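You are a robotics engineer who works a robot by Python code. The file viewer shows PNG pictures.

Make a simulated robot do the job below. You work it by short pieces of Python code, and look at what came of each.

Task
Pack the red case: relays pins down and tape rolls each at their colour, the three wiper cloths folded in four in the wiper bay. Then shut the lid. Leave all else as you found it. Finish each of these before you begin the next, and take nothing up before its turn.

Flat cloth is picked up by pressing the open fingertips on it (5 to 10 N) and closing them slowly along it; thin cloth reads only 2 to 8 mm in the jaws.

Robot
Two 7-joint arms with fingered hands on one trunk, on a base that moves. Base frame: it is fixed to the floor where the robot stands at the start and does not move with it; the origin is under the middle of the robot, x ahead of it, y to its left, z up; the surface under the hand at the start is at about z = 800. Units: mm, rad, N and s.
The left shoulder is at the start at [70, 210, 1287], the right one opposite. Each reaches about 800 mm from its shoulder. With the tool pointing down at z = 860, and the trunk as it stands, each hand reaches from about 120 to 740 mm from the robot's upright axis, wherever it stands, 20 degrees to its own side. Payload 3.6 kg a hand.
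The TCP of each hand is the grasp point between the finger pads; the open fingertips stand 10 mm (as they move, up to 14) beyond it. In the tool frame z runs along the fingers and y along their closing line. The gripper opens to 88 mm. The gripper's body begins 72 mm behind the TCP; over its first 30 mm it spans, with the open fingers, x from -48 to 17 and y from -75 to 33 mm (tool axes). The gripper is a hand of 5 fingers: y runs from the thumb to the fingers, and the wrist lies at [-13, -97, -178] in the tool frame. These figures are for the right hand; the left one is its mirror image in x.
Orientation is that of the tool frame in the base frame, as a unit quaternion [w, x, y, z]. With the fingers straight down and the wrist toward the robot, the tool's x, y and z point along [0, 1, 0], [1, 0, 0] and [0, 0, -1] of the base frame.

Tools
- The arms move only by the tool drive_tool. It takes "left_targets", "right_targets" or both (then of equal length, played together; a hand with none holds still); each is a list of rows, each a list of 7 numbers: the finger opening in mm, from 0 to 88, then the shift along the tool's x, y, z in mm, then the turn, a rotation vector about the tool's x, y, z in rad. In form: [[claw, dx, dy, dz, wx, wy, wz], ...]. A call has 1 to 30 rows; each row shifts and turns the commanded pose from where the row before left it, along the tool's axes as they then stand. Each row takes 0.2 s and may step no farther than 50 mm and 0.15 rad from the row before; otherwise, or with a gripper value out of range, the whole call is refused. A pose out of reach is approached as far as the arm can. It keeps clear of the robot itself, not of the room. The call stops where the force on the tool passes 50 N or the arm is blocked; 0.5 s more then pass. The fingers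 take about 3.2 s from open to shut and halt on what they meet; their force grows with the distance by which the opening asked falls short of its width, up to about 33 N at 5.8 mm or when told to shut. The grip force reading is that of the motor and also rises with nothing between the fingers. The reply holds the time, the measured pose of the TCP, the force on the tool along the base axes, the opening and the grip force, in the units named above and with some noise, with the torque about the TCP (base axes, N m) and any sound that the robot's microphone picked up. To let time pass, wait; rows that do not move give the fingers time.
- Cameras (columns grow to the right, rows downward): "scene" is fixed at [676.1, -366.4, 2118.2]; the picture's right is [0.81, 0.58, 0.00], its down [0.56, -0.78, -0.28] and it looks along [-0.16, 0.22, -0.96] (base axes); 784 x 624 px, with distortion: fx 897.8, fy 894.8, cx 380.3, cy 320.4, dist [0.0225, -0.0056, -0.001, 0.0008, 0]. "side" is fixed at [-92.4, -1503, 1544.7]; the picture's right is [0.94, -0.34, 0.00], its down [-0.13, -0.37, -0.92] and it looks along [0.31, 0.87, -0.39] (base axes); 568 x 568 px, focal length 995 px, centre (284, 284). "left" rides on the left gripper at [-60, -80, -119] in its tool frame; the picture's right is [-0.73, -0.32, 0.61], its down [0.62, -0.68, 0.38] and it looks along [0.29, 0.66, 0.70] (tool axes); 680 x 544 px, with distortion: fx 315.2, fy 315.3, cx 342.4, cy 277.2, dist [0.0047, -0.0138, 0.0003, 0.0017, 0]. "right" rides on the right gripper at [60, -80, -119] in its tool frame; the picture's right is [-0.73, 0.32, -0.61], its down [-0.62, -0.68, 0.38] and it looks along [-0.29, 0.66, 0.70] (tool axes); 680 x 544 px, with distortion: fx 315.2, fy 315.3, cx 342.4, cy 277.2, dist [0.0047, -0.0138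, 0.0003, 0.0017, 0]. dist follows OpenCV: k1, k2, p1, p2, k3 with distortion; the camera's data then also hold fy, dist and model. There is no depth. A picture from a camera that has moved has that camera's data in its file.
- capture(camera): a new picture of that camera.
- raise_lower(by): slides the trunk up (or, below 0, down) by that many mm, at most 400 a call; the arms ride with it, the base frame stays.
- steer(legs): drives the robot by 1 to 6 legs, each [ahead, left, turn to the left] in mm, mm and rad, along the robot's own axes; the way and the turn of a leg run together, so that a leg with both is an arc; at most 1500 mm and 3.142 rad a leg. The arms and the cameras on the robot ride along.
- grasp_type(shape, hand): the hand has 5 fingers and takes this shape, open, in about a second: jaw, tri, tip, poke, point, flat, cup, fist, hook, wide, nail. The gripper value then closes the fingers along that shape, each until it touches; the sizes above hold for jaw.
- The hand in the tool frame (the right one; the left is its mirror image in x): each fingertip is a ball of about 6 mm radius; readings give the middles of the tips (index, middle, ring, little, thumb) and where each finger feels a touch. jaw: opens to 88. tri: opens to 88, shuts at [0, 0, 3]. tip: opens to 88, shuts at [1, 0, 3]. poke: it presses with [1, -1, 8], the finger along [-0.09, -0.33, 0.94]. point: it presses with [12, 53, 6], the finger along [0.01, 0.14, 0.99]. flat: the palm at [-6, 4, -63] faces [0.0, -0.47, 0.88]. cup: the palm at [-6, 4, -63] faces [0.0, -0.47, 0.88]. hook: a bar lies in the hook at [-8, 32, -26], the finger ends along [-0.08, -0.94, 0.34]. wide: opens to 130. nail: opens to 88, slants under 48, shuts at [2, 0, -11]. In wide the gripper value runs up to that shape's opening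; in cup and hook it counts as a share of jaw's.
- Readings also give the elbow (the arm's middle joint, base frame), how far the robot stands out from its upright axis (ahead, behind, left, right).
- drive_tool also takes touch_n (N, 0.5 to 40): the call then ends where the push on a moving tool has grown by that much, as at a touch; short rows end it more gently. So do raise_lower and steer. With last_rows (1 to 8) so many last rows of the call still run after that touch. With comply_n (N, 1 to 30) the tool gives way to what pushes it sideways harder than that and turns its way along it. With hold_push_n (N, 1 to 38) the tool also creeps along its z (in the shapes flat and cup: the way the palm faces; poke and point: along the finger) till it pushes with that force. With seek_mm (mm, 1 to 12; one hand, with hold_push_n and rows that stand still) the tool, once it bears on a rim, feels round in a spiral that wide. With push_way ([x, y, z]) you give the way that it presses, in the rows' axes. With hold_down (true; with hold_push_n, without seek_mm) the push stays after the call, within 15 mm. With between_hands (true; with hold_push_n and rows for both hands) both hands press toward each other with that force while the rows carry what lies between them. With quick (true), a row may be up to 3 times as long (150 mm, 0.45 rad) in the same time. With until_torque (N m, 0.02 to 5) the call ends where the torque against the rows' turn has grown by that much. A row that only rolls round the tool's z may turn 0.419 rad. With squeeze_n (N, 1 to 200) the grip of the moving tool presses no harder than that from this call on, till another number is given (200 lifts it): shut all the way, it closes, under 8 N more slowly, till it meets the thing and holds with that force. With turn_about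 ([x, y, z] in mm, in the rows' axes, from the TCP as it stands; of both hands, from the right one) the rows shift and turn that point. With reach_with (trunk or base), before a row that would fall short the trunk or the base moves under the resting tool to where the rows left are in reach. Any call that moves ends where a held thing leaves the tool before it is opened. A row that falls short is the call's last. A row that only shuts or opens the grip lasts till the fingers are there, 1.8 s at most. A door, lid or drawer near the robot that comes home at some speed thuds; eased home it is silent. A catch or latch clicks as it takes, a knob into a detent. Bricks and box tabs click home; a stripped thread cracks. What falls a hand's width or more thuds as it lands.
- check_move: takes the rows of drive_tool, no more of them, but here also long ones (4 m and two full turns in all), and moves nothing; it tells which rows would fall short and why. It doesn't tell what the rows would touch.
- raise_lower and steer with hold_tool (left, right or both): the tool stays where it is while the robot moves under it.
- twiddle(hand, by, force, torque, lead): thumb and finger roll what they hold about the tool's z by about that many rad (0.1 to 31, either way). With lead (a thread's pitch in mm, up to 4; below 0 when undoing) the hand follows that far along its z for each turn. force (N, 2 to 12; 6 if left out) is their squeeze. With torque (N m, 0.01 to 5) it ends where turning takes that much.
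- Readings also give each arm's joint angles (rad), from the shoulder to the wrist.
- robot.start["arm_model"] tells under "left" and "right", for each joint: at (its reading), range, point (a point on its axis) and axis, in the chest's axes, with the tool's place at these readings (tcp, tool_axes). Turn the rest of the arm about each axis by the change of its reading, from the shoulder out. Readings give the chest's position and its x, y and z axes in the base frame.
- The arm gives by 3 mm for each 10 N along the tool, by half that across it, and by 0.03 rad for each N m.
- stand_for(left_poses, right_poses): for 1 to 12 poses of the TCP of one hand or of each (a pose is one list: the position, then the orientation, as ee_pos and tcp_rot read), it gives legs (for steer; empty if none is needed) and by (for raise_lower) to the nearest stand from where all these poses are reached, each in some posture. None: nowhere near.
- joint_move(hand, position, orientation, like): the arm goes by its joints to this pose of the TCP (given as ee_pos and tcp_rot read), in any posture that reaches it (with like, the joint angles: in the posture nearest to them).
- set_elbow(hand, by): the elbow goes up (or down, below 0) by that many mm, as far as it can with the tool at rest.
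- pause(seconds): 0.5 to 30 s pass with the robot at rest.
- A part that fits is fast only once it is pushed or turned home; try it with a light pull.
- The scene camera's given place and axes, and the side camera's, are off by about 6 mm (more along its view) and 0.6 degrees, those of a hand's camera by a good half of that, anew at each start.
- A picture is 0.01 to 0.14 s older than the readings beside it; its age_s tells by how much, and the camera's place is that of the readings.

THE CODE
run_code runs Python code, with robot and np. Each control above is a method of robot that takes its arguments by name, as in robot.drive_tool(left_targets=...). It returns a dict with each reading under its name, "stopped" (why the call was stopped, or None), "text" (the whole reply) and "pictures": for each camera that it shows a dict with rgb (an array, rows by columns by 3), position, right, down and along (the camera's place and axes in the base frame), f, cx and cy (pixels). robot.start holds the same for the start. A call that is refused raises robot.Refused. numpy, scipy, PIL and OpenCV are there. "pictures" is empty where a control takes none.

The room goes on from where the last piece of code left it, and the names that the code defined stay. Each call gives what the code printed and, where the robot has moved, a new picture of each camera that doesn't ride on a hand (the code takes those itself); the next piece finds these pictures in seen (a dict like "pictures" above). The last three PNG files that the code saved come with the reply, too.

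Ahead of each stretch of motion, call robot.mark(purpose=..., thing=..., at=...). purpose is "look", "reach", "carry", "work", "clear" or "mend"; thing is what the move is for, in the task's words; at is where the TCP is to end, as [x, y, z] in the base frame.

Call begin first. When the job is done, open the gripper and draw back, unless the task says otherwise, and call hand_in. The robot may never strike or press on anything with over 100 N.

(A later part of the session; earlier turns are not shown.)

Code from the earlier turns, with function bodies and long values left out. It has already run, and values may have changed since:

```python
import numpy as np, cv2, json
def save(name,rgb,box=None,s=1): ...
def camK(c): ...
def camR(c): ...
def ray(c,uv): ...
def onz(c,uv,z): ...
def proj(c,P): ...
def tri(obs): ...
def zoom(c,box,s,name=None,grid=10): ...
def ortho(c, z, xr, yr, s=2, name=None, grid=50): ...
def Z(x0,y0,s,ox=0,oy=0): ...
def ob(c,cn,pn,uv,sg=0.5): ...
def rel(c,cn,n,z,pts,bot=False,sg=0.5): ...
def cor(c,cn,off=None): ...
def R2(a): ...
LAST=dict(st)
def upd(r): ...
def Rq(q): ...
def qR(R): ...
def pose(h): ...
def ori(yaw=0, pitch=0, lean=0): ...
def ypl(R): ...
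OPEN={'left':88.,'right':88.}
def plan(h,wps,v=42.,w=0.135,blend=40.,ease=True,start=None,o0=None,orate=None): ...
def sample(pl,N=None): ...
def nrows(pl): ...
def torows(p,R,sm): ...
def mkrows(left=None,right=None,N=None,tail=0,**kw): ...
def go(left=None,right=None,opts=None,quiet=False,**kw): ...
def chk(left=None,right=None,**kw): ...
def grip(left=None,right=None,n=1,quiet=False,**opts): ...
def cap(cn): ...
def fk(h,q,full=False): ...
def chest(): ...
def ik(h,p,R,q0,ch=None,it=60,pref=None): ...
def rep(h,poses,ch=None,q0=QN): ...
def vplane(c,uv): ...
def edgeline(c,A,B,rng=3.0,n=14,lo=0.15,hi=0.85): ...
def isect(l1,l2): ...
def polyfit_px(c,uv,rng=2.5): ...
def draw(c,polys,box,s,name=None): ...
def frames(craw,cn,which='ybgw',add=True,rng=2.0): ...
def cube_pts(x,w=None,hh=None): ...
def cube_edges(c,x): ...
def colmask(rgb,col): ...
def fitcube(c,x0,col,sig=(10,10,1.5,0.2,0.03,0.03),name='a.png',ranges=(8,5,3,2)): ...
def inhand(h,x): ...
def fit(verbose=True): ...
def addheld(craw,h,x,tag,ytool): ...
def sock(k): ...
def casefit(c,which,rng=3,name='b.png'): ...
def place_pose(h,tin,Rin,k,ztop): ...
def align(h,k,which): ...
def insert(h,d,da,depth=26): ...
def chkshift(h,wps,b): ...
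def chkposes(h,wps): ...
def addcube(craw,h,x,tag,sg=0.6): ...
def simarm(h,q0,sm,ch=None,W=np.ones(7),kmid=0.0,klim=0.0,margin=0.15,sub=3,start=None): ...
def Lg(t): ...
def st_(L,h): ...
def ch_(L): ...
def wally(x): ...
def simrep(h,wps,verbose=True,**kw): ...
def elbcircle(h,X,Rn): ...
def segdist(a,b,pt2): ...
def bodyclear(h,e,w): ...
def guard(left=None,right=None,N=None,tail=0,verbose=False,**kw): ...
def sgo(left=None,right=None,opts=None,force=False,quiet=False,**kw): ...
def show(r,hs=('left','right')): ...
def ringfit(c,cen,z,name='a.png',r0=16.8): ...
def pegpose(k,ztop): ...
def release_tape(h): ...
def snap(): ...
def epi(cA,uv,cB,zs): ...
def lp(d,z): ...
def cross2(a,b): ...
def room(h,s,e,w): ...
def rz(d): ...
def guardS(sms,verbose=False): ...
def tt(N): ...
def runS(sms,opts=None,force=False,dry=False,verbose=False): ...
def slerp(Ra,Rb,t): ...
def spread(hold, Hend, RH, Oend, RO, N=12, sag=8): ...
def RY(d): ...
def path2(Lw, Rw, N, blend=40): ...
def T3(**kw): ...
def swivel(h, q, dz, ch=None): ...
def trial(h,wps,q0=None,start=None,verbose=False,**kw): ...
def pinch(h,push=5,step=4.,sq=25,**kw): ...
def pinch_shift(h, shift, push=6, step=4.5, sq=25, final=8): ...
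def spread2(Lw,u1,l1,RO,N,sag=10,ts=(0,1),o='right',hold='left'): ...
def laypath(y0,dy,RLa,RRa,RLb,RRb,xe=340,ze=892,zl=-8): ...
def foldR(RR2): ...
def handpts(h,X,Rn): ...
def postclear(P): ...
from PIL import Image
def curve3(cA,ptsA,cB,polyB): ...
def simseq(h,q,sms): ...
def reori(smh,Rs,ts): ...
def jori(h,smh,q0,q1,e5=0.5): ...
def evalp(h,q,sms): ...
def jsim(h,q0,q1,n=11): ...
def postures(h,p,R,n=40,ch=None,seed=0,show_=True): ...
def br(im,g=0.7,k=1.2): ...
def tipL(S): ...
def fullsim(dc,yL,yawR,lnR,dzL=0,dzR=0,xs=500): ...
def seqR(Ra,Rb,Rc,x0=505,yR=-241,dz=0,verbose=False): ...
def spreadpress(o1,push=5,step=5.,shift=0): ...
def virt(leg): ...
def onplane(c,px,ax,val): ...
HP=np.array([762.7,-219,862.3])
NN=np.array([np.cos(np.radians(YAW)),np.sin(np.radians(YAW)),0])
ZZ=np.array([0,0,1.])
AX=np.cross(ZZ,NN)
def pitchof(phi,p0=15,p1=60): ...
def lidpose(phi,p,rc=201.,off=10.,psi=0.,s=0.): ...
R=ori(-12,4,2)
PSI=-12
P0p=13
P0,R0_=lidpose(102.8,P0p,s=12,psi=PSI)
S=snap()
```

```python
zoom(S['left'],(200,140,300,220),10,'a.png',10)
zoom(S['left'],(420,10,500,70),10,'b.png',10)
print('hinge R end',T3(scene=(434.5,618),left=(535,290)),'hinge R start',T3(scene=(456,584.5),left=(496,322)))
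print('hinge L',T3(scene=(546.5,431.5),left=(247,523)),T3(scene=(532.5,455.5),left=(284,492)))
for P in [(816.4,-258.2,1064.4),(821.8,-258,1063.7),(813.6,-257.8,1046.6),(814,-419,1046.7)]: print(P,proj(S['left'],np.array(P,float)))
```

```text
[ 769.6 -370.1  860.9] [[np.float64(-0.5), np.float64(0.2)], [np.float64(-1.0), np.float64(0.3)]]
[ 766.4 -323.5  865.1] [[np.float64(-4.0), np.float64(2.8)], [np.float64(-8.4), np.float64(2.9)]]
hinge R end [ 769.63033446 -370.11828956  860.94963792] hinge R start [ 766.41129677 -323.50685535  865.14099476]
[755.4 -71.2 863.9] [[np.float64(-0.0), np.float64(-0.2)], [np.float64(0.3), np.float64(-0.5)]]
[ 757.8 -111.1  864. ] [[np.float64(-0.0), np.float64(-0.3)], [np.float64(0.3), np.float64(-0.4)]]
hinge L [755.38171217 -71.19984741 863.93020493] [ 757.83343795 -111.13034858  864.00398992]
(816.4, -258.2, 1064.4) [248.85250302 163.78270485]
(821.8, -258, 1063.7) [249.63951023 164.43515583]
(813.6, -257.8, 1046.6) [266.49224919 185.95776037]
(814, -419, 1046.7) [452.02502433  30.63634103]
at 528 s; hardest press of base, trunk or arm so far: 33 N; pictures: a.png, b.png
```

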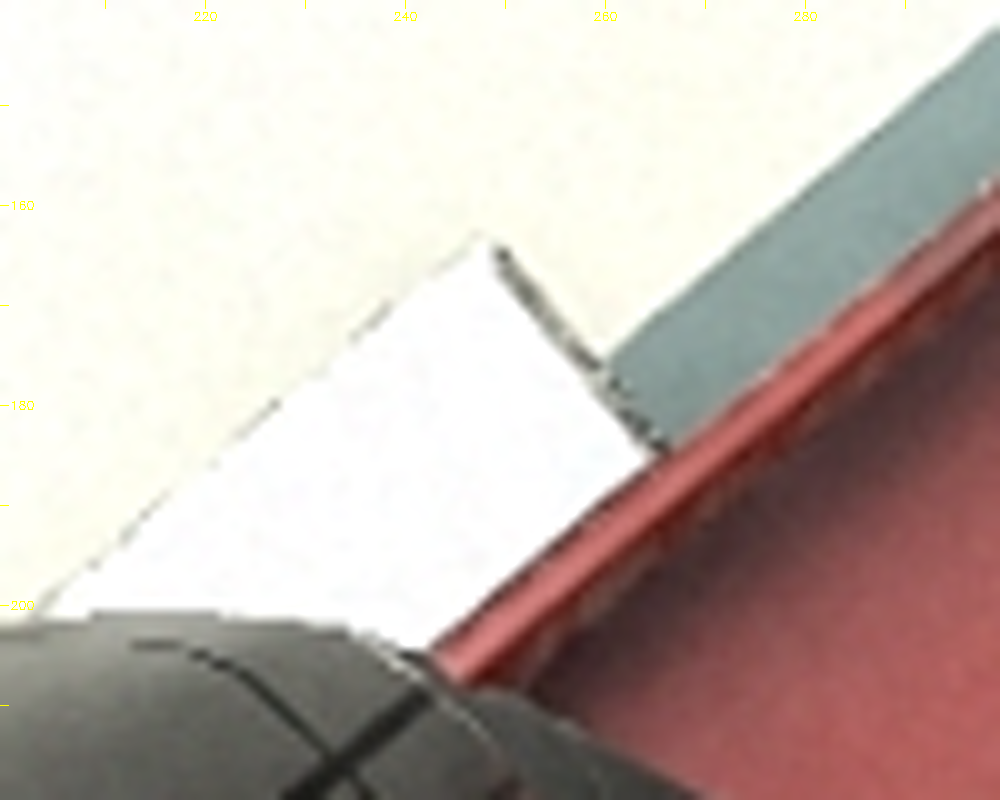

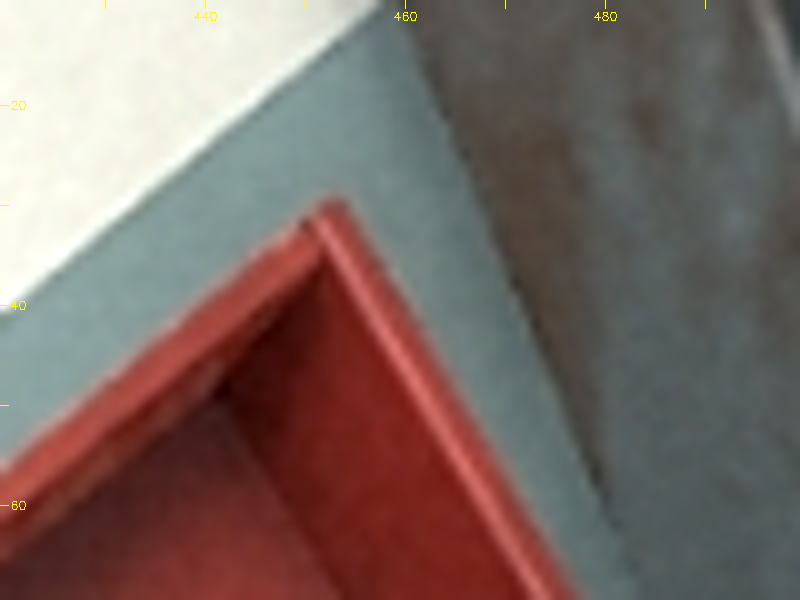

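```python
P0,R0_=lidpose(102.8,P0p,rc=202,s=12,psi=PSI);print(P0,ypl(R0_))
Wa=[((765,-218,1090),ori(0,P0p+11,13),28),(P0+[3,0,32],R0_,28),(P0,R0_,26)]
r=sgo(left=Wa,v=26,blend=25)
S=snap()
Image.fromarray(br(S['left']['rgb'],0.8,1.0)).save('a.png')
zoom(S['side'],(480,110,568,230),8,'b.png',10)
zoom(S['scene'],(490,470,610,600),7,'c.png',10)
def lidc(P,phi):
    f=np.radians(phi);u=-np.cos(f)*NN+np.sin(f)*ZZ;m=np.sin(f)*NN+np.cos(f)*ZZ;d=np.array(P)-HP
    return np.array([d@u,d@m,d@AX]).round(1)
def tips(phi):
    p,R=pose('left');ft=np.array(LAST['left_fingertips'])
    for nm,i in(('index',0),('middle',1),('thumb',4)): print(nm,'radial,offset,along',lidc(p+R.apply(ft[i]),phi))
tips(102.8)
```

```text
[ 815.86488717 -203.91728677 1059.93023916] [ 8.02 12.46 11.98]
left: 10 rows, joint margin 0.13 (j6, row 8), room 257, worst swing 208, body 91, err 0, end q [ 0.85  0.41 -0.58  1.4   0.23 -1.23  0.9 ] elbow [ 457.   -5. 1116.] OK
left t 530.7 [ 816.3 -203.9 1060.3] [ 8.03 12.5  11.93] F [-0.2, -0.5, 1.0] open 26.6 grip 0.1 touch None
   elbows [456.0, -3.0, 1114.0] [115.0, -726.0, 1132.0]
index radial,offset,along [211.9  27.4   6.1]
middle radial,offset,along [208.8  26.9  21.2]
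thumb radial,offset,along [193.7  -7.   10.3]
at 531 s; hardest press of base, trunk or arm so far: 33 N; pictures: scene, side, a.png, b.png, c.png
```

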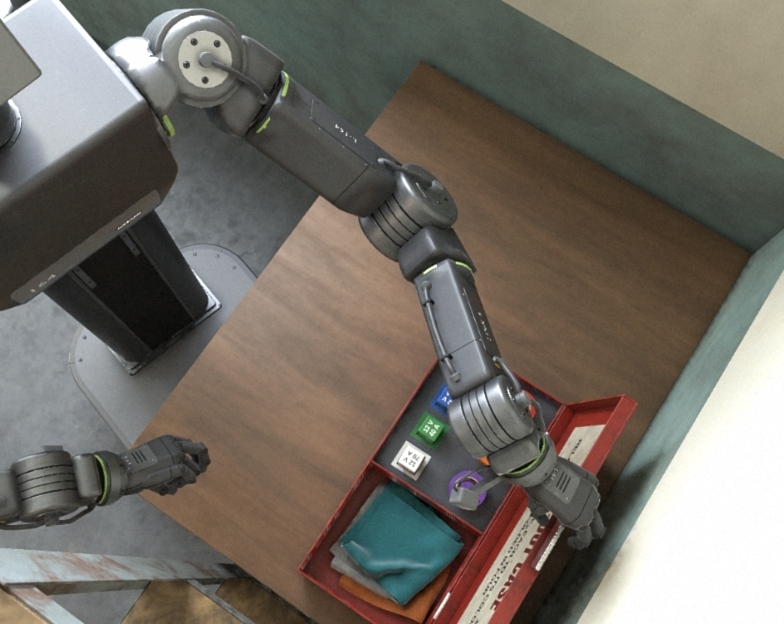

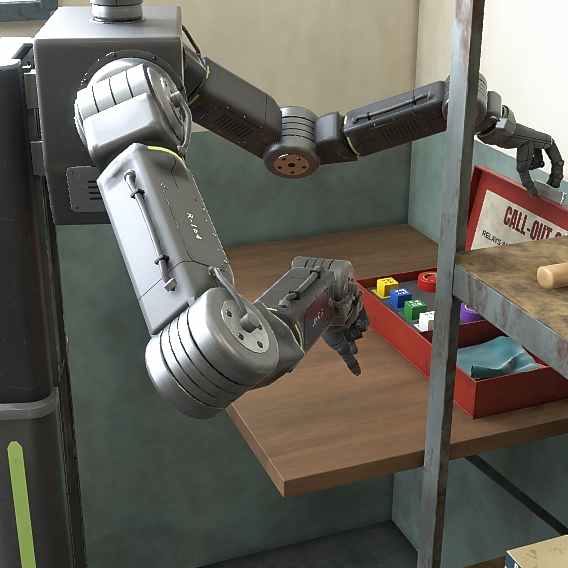

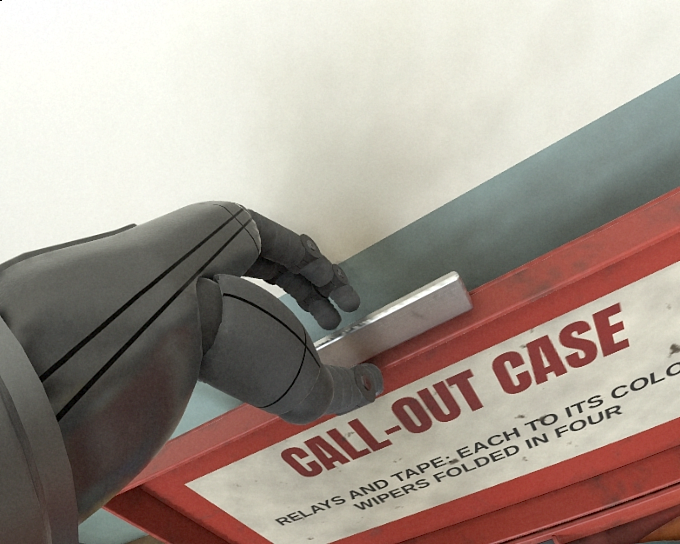

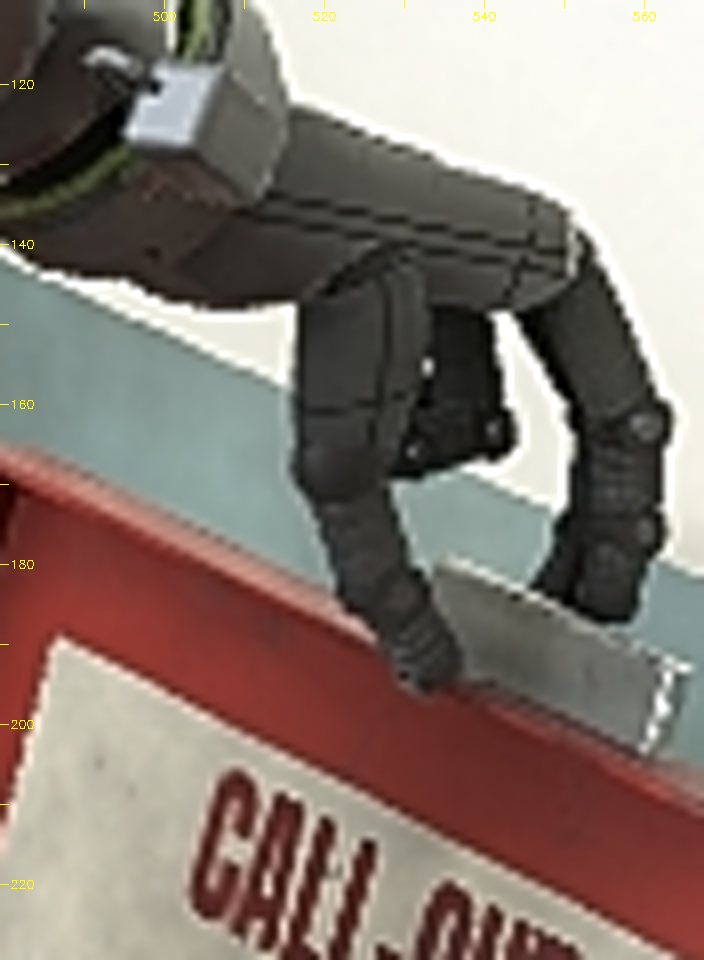

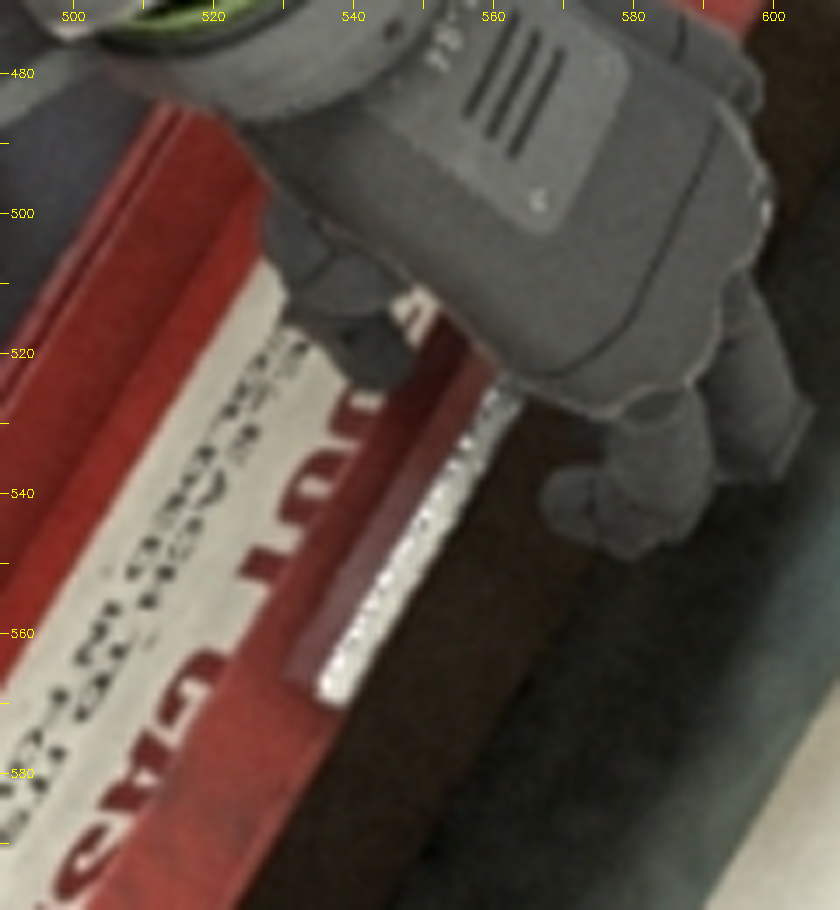

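```python
for nm,sc,sd,lf in [('top front R',(534.5,568.5),(562.7,193),(459,277)),('top back R',(538.5,571),(565.7,193),(454.5,271)),('base front R',(530,566.5),(560,204),(472,308))]:
    P=T3(scene=sc,side=sd,left=lf);print(nm,lidc(P,102.8))
zoom(S['left'],(320,250,490,420),6,'a.png',10)
for r_,o_ in [(208.5,7),(208.5,13),(189,7),(189,0),(189,20.5)]:
    f=np.radians(102.8);u=-np.cos(f)*NN+np.sin(f)*ZZ;m=np.sin(f)*NN+np.cos(f)*ZZ
    print(r_,o_,proj(S['left'],HP+r_*u+o_*m-39.5*AX).round(1))
```

```text
[ 816.2 -258.2 1064.1] [[np.float64(-0.5), np.float64(-0.9)], [np.float64(0.5), np.float64(0.2)], [np.float64(-0.6), np.float64(-0.9)]]
top front R [208.2   5.6 -41.7]
[ 821.6 -258.  1063.3] [[np.float64(-0.5), np.float64(-0.7)], [np.float64(0.3), np.float64(0.3)], [np.float64(-1.0), np.float64(-1.2)]]
top back R [208.7  11.  -41.7]
[ 813.4 -257.7 1046.3] [[np.float64(-0.3), np.float64(-0.6)], [np.float64(0.2), np.float64(0.2)], [np.float64(-0.3), np.float64(-1.0)]]
base front R [190.2   6.9 -41. ]
208.5 7 [452.  276.8]
208.5 13 [447.3 270.6]
189 7 [469.3 310.4]
189 0 [475.9 319.4]
189 20.5 [458.2 295.2]
at 531 s; hardest press of base, trunk or arm so far: 33 N; pictures: a.png
```

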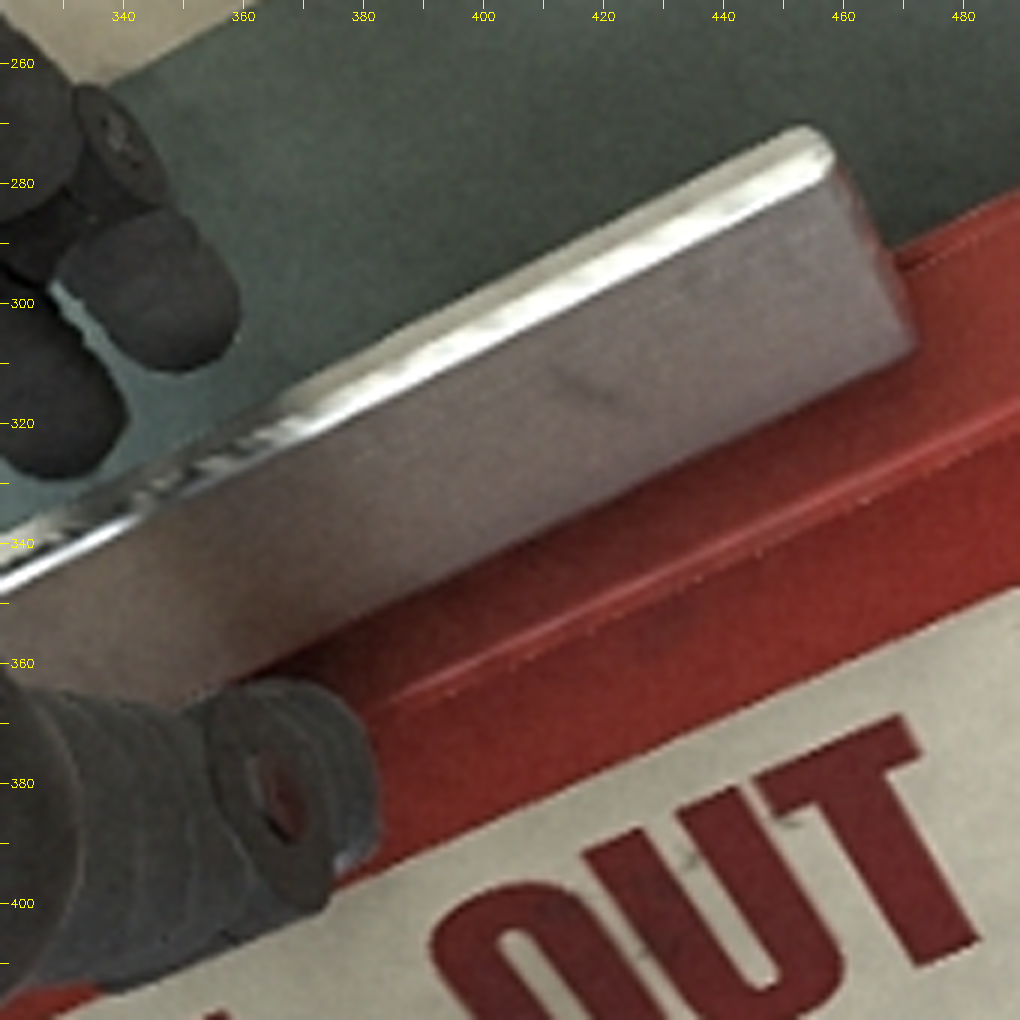

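```python
OFF=8.8
pf=lambda f:float(np.interp(f,[0,62,102.8],[61,40,13]))
LP=lambda f,rc=201.5,o=8,p=None:lidpose(f,pf(f) if p is None else p,rc=rc,off=OFF,s=12,psi=PSI)+(o,)
robot.mark(purpose='work',thing='lid',at=[float(x) for x in LP(0)[0].round(0)])
r=sgo(left=[LP(102.8)],orate=4.5,opts=dict(squeeze_n=20))
tips(102.8);print(LAST['left_fingertips'])
if not r.get('stopped'):
    r=sgo(left=[LP(f) for f in (97,92,87)],v=14,blend=8)
    tips(87);print(LAST['left_fingertips'],LAST['left_moment'])
S=snap()
Image.fromarray(br(S['left']['rgb'],0.8,1.0)).save('a.png')
zoom(S['side'],(460,110,568,230),8,'b.png',10)
```

```text
left: 6 rows, joint margin 0.17 (j6, row 6), room 304, worst swing 249, body 92, err 0, end q [ 0.85  0.41 -0.57  1.41  0.23 -1.24  0.9 ] elbow [ 457.   -5. 1114.] OK
left t 533.2 [ 814.5 -204.2 1060.5] [ 8.05 12.49 12.09] F [0.6, 1.1, 2.7] open 9.5 grip 8.5 touch [[-6.8, 6.6, -0.2], [6.7, 5.9, 0.7], None, None, [0.0, -2.9, 2.5]]
   elbows [457.0, 0.0, 1115.0] [115.0, -726.0, 1132.0]
index radial,offset,along [208.5  15.5   6. ]
middle radial,offset,along [204.6  16.7  20.1]
thumb radial,offset,along [201.5   2.4  11.8]
[[-7.0, 8.4, 1.6], [7.6, 9.1, 2.9], [21.5, -4.4, -55.7], [31.3, -5.2, -59.0], [0.2, -5.8, 1.0]]
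left: 6 rows, joint margin 0.16 (j6, row 4), room 264, worst swing 212, body 93, err 0, end q [ 0.65  0.51 -0.6   1.77  0.04 -1.25  1.05] elbow [ 420.   34. 1082.] OK
left t 535.1 [ 759.4 -206.6 1066.4] [ 7.2  22.88 12.9 ] F [1.2, 0.5, 2.0] open 9.0 grip 5.7 touch [[-7.4, 5.2, 2.1], [8.1, 4.8, 1.4], None, None, [0.1, -2.0, 3.2]]
   elbows [419.0, 34.0, 1081.0] [115.0, -726.0, 1132.0]
index radial,offset,along [206.8  16.4   6. ]
middle radial,offset,along [203.8  16.6  20.7]
thumb radial,offset,along [200.6   1.6  11.5]
[[-7.0, 8.4, 1.6], [8.0, 8.6, 1.6], [21.5, -4.4, -55.7], [31.3, -5.2, -59.0], [-0.3, -7.2, 1.1]] [-0.02, 0.11, -0.07]
at 535 s; hardest press of base, trunk or arm so far: 33 N; pictures: scene, side, a.png, b.png
```

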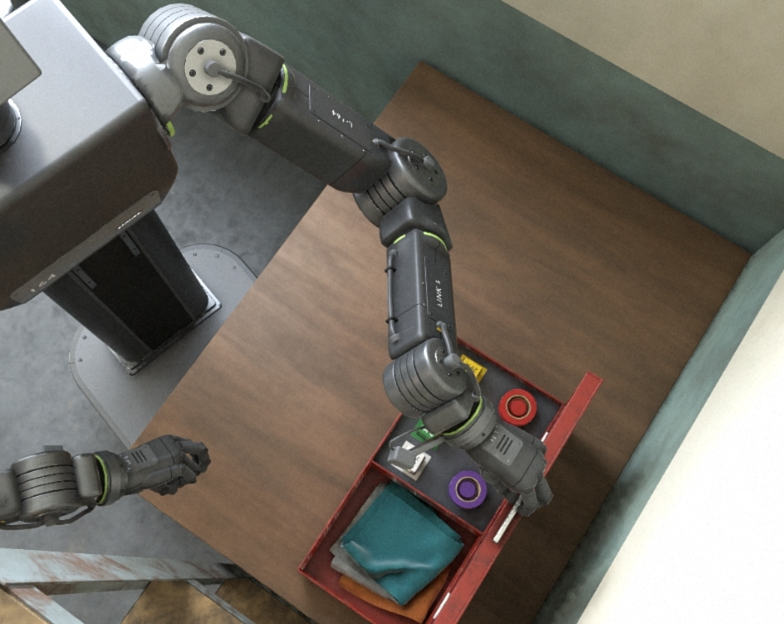

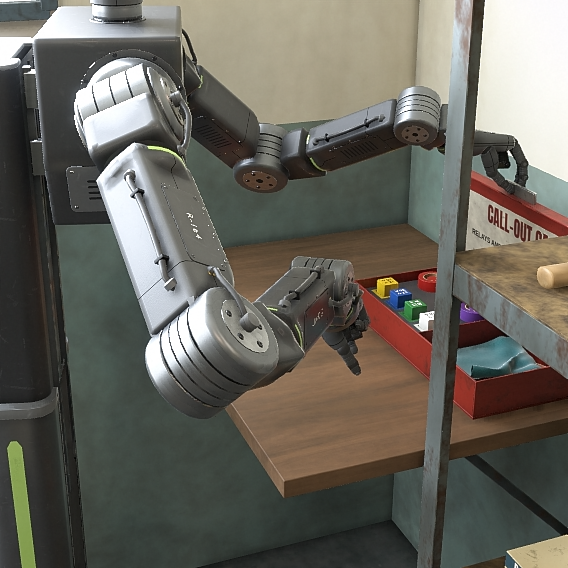

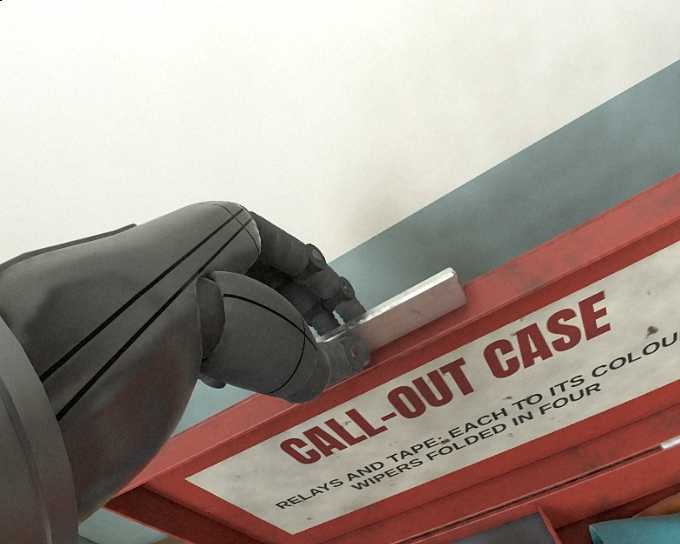

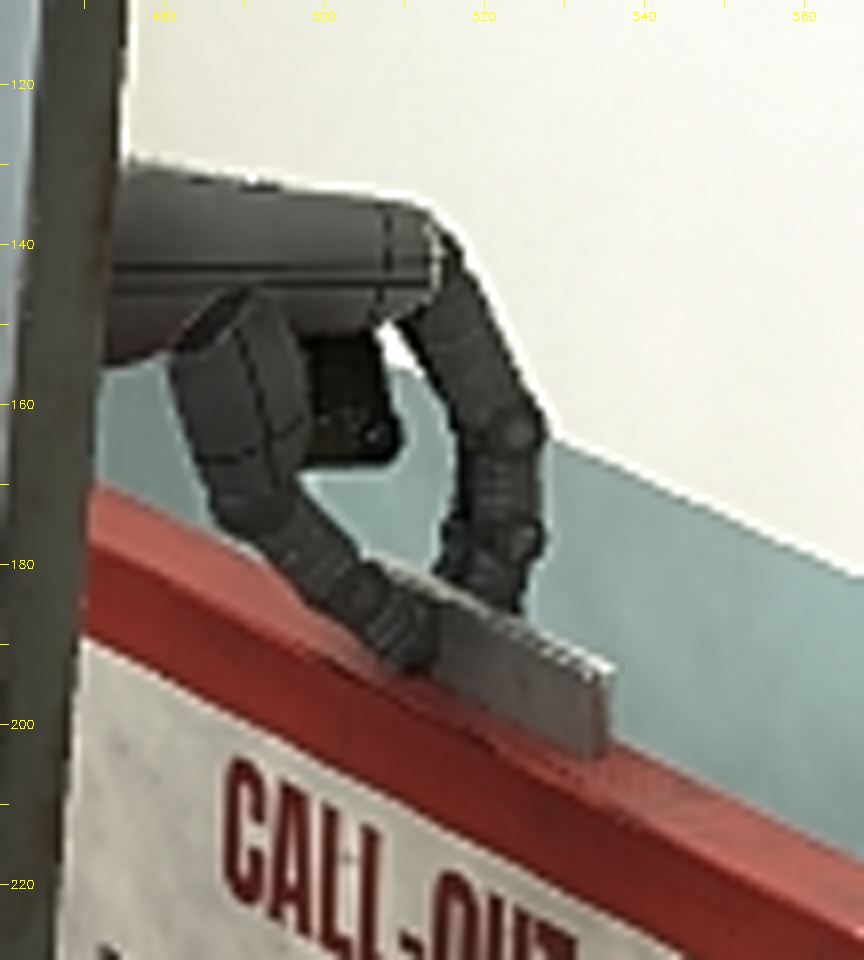

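```python
rcf=lambda f:float(np.interp(f,[0,50,87],[200,200,201.5]))
r=sgo(left=[LP(f,rcf(f)) for f in np.linspace(87,12,14)[1:]],v=21,blend=10)
tips(12);print(LAST['left_fingertips'],LAST['left_moment'])
S=snap()
Image.fromarray(br(S['left']['rgb'],0.8,1.0)).save('a.png')
zoom(S['side'],(290,220,568,430),5,'b.png',10)
Image.fromarray(br(S['right']['rgb'],0.8,1.0)).save('c.png')
```

```text
left: 15 rows, joint margin 0.17 (j6, row 1), room 203, worst swing 184, body 91, err 0, end q [-0.04  0.55 -0.89  1.83 -1.47 -1.03  1.89] elbow [ 248.   82. 1012.] OK
STOPPED: stopped in row 15 (left hand): the held thing left the tool; the commanded pose is now the measured one
left t 538.8 [ 565.7 -215.5  912.6] [-5.18 57.06  4.57] F [-1.4, -1.4, 1.7] open 4.8 grip 0.1 touch [None, [10.6, 11.1, 7.2], None, None, [0.2, -8.6, -2.2]]
   elbows [245.0, 82.0, 1013.0] [116.0, -725.0, 1132.0]
index radial,offset,along [197.7  16.    3.9]
middle radial,offset,along [195.3  15.1  18.3]
thumb radial,offset,along [203.5  -4.1  12.8]
[[-7.6, 9.6, 3.6], [6.9, 8.5, 3.3], [21.0, -4.6, -48.0], [30.6, -7.1, -52.8], [-0.1, -11.8, 3.8]] [0.06, 0.32, 0.14]
at 539 s; hardest press of base, trunk or arm so far: 33 N; pictures: scene, side, a.png, b.png, c.png
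```

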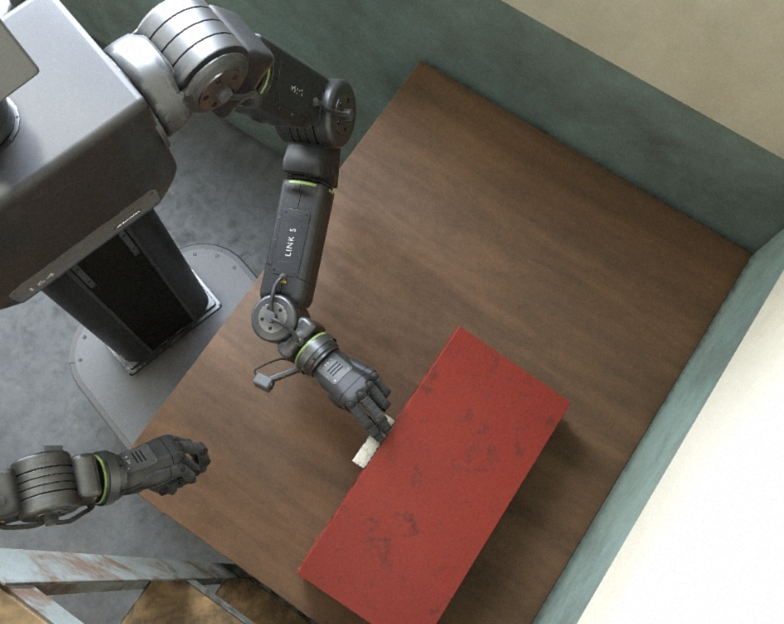

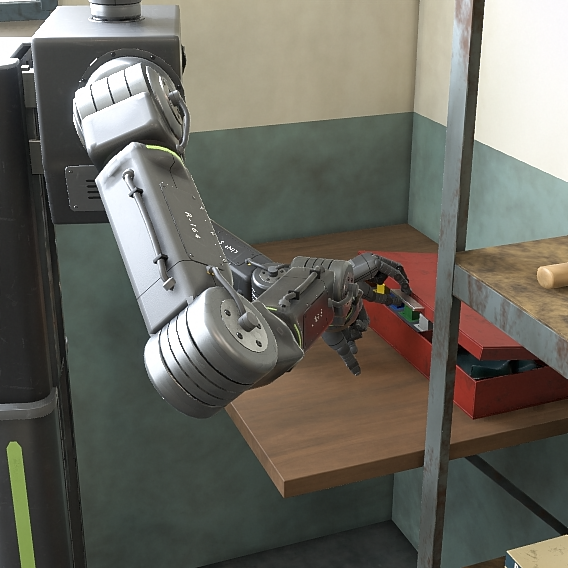

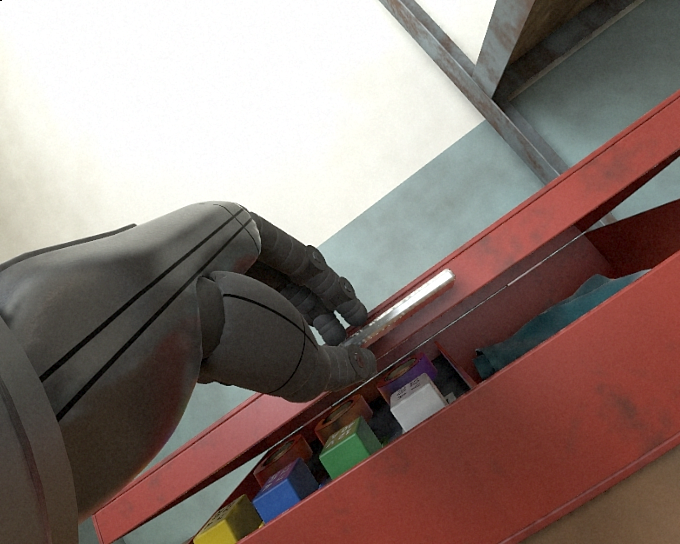

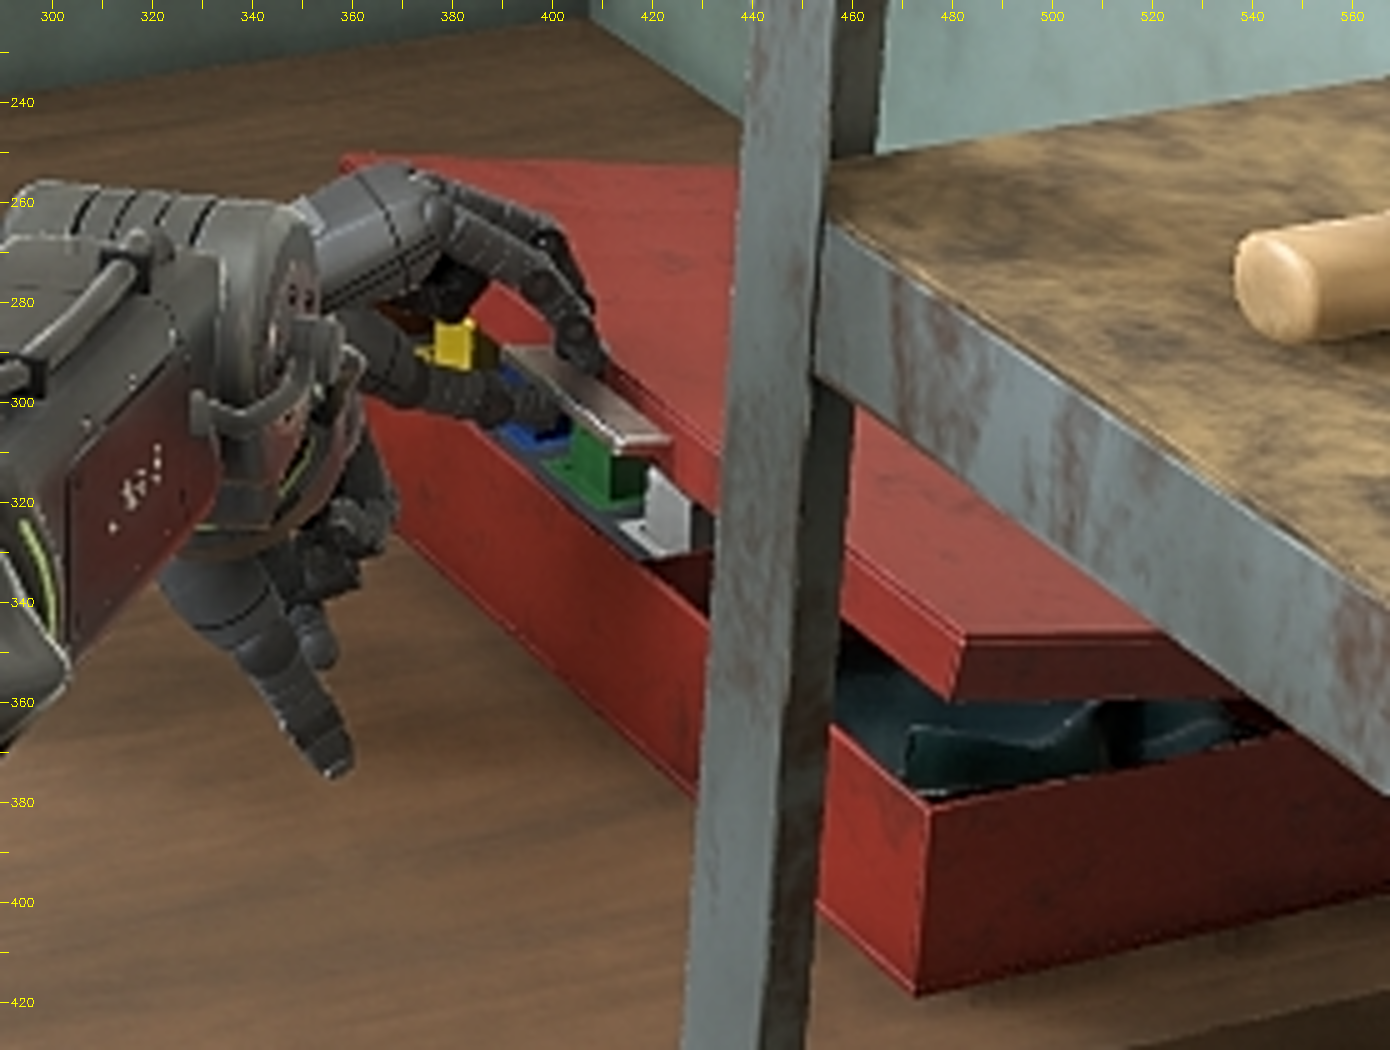

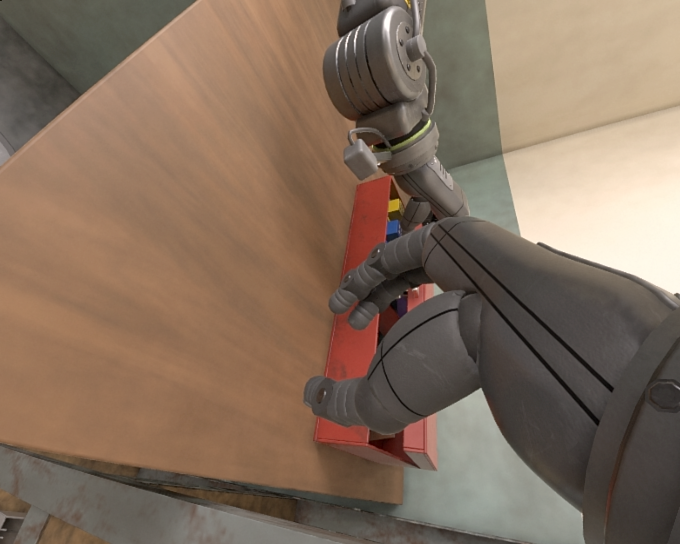

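```python
OPEN['left']=8
r=sgo(left=[LP(f,201.5,p=pf(max(f,0))) for f in (9,6,3,1,-1.2)],v=6,blend=3,opts=dict(touch_n=7))
print(r['text'][:600])
tips(0);print(LAST['left_fingertips'],LAST['left_moment'])
S=snap()
Image.fromarray(br(S['left']['rgb'],0.8,1.0)).save('a.png')
zoom(S['side'],(290,220,568,430),5,'b.png',10)
zoom({'rgb':br(S['right']['rgb'],0.8,1.0)},(300,380,460,490),8,'c.png',10)
```

```text
left: 9 rows, joint margin 0.31 (j6, row 9), room 213, worst swing 203, body 81, err 0, end q [-0.01  0.48 -0.95  1.59 -1.67 -1.1   2.08] elbow [ 247.   63. 1005.] OK
STOPPED: stopped in row 9 (left hand): the force on the tool changed by as much as was asked; the commanded pose now lies on the row's line, as far along as the tool got
left t 541.7 [ 557.6 -216.4  873.1] [-9.29 61.37  0.24] F [-2.5, -1.7, 6.7] open 8.7 grip 0.0 touch [[-7.9, 7.4, 5.4], [7.3, 10.5, 8.1], None, None, None]
   heard thud
   elbows [246.0, 65.0, 1005.0] [116.0, -725.0, 1132.0]
t: 541.7
left_ee_pos: [557.6, -216.4, 873.1]
left_tcp_rot: [0.39, 0.656, 0.556, 0.329]
left_force: [-2.5, -1.7, 6.7]
left_moment: [0.05, 0.29, 0.11]
left_opening: 8.7
left_gripper_force: 0.0
left_shape: tri
left_fingertips: [[-7.8, 10.9, 4.5], [6.7, 10.7, 4.1], [20.8, -6.2, -46.8], [30.5, -7.3, -51.7], [-0.4, -9.2, 1.8]]
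left_touch: [[-7.9, 7.4, 5.4], [7.3, 10.5, 8.1], -, -, -]
left_joint angles: [-0.024, 0.49, -0.946, 1.607, -1.677, -1.1, 2.084]
left_elbow: [246.0, 65.0, 1005.0]
right_ee_pos: [394.6, -415.6, 925.1]
right_tcp_rot: [0.222, 0.109, 0.969, 0.02]
right_force: [1.3, -0.5, 0.1]
right
index radial,offset,along [197.4  18.2   2.7]
middle radial,offset,along [194.8  18.2  17. ]
thumb radial,offset,along [207.6   1.9  12.4]
[[-7.8, 10.9, 4.5], [6.7, 10.7, 4.1], [20.8, -6.2, -46.8], [30.5, -7.3, -51.7], [-0.4, -9.2, 1.8]] [0.05, 0.29, 0.11]
at 542 s; hardest press of base, trunk or arm so far: 33 N; pictures: scene, side, a.png, b.png, c.png
```

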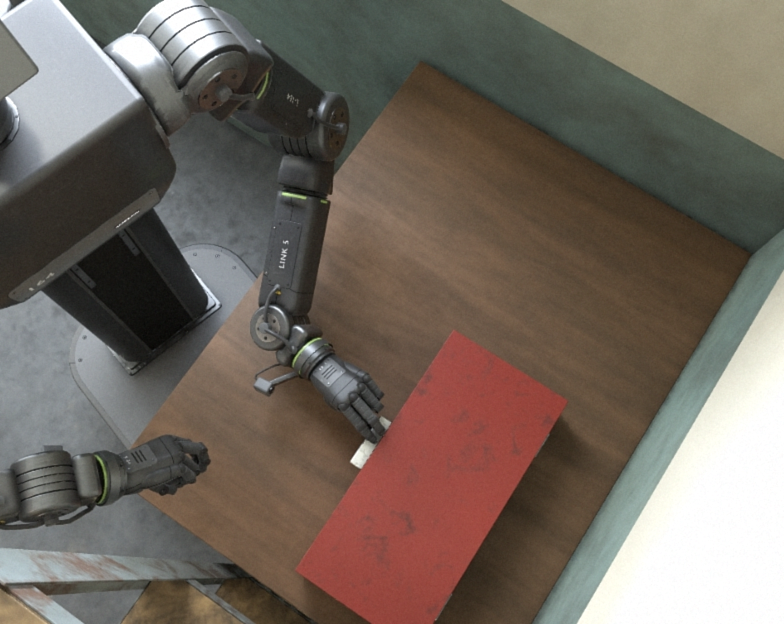

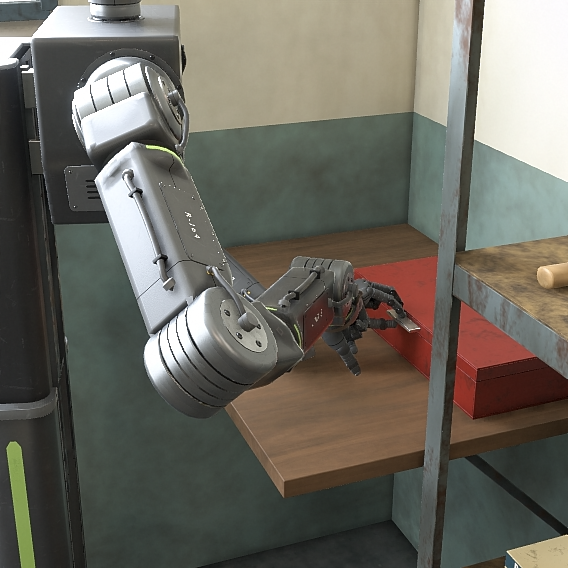

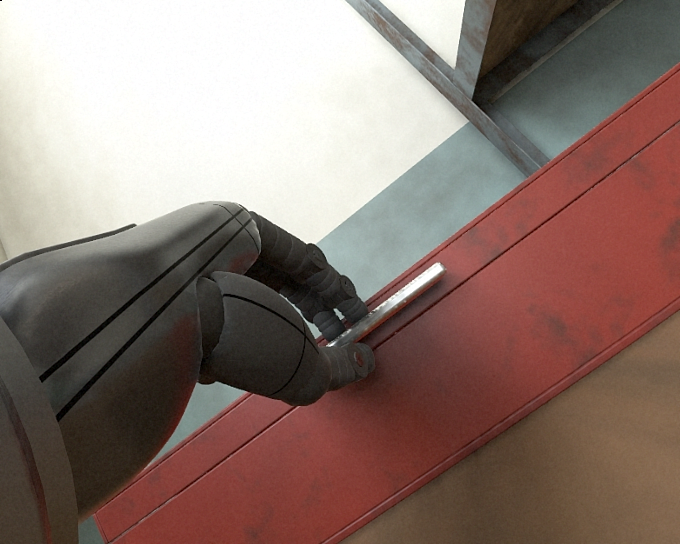

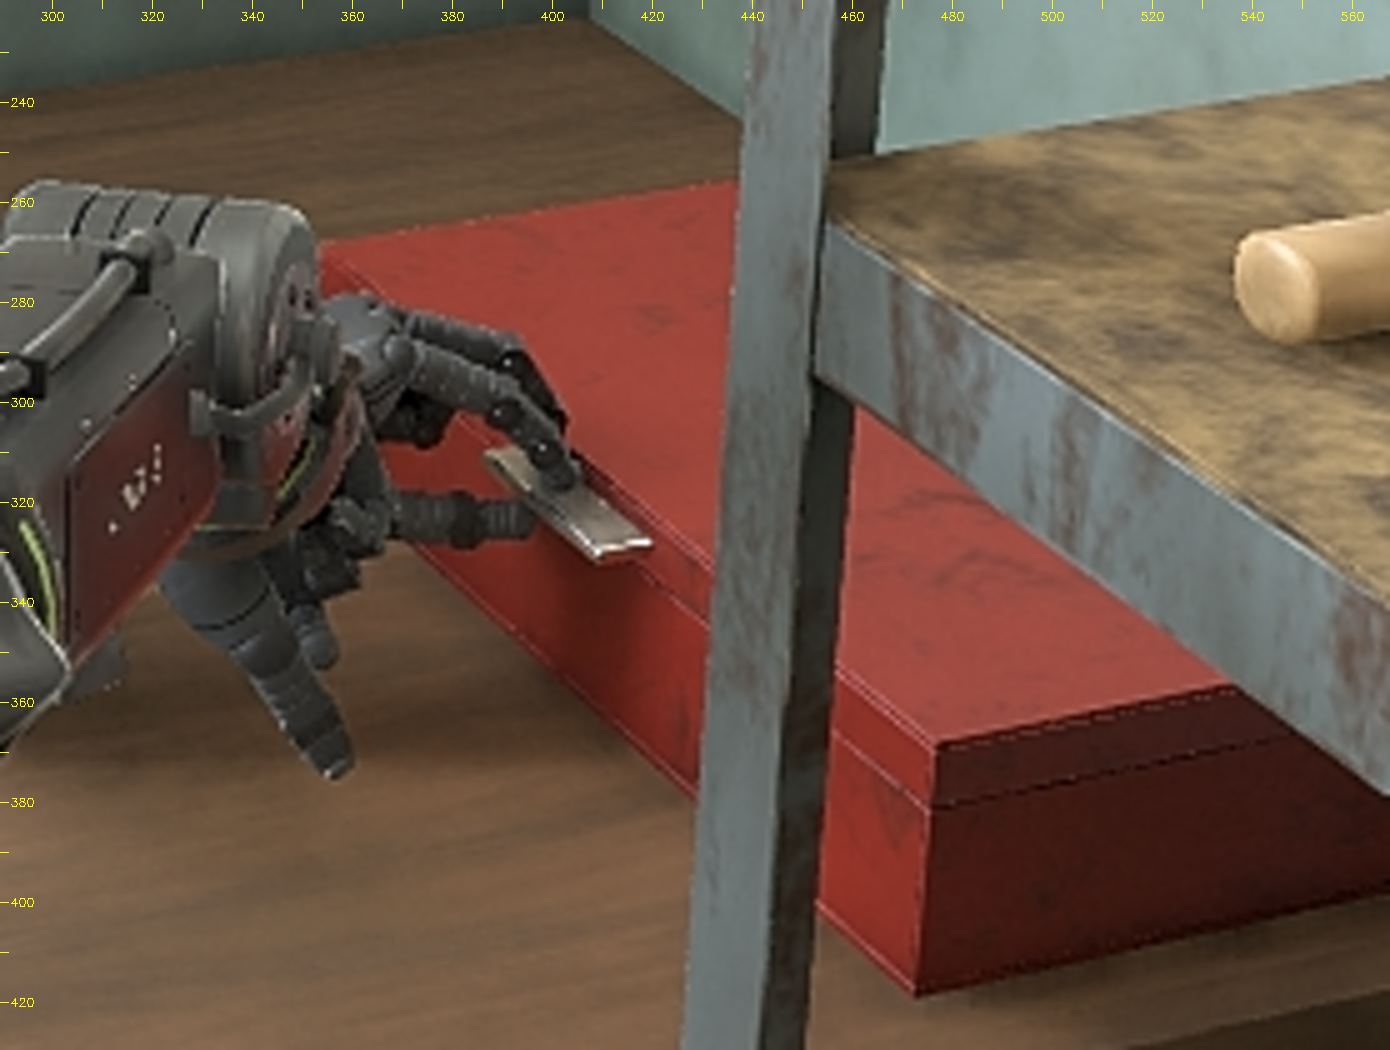

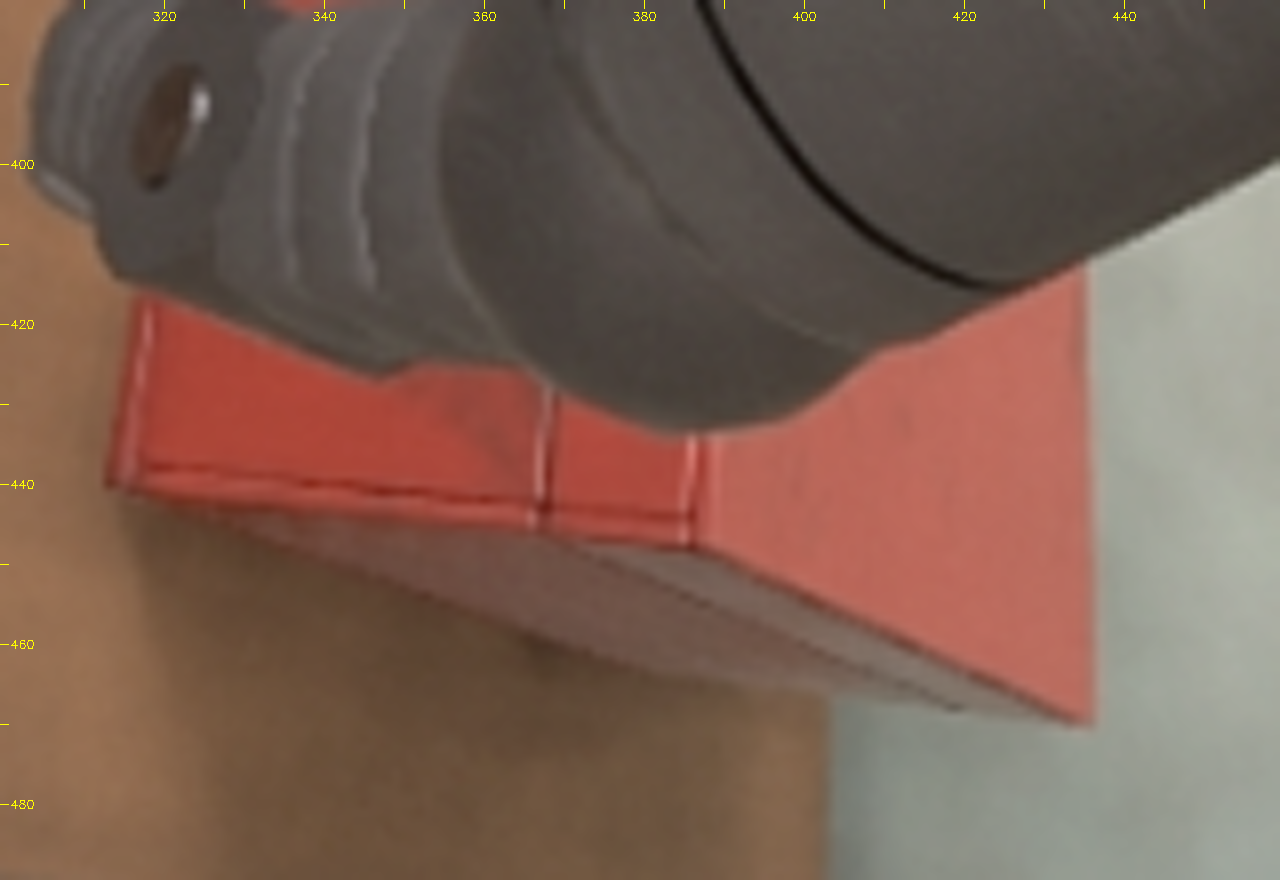

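```python
robot.mark(purpose='clear',thing='lid',at=[480,-185,935])
p,Rc=pose('left')
r=sgo(left=[(p+[-20,1,1.5],Rc,20),((510,-205,890),ori(-14,54),40),((480,-185,935),ori(-22,42),62)],v=16,blend=10,orate=5.5)
S=snap()
Image.fromarray(br(S['left']['rgb'],0.8,1.0)).save('a.png')
s0=robot.start['pictures']
Image.fromarray(np.hstack([s0['scene']['rgb'],S['scene']['rgb']])).save('b.png')
Image.fromarray(np.hstack([s0['side']['rgb'],S['side']['rgb']])).resize((1704,852)).save('c.png')
print(r['text'][-200:])
```

```text
left: 12 rows, joint margin 0.25 (j4, row 12), room 122, worst swing 120, body 71, err 0, end q [-0.22  0.88 -0.89  2.26 -1.13 -0.93  1.63] elbow [ 231.  171. 1077.] OK
left t 544.6 [ 481.1 -185.1  934.7] [-22.08  41.56  -0.27] F [-0.4, -0.1, 1.2] open 60.8 grip 0.0 touch None
   elbows [229.0, 170.0, 1075.0] [116.0, -725.0, 1132.0]
, 530.0]
chest position: [87.4, -238.8, 1287.2]
chest axes: [[0.9693, -0.2457, -0.0011], [0.2457, 0.9693, 0.0], [0.0011, -0.0003, 1.0]]
hardest press of base, trunk or arm so far: 33 N
stops so far: 1
at 545 s; hardest press of base, trunk or arm so far: 33 N; pictures: scene, side, a.png, b.png, c.png
```

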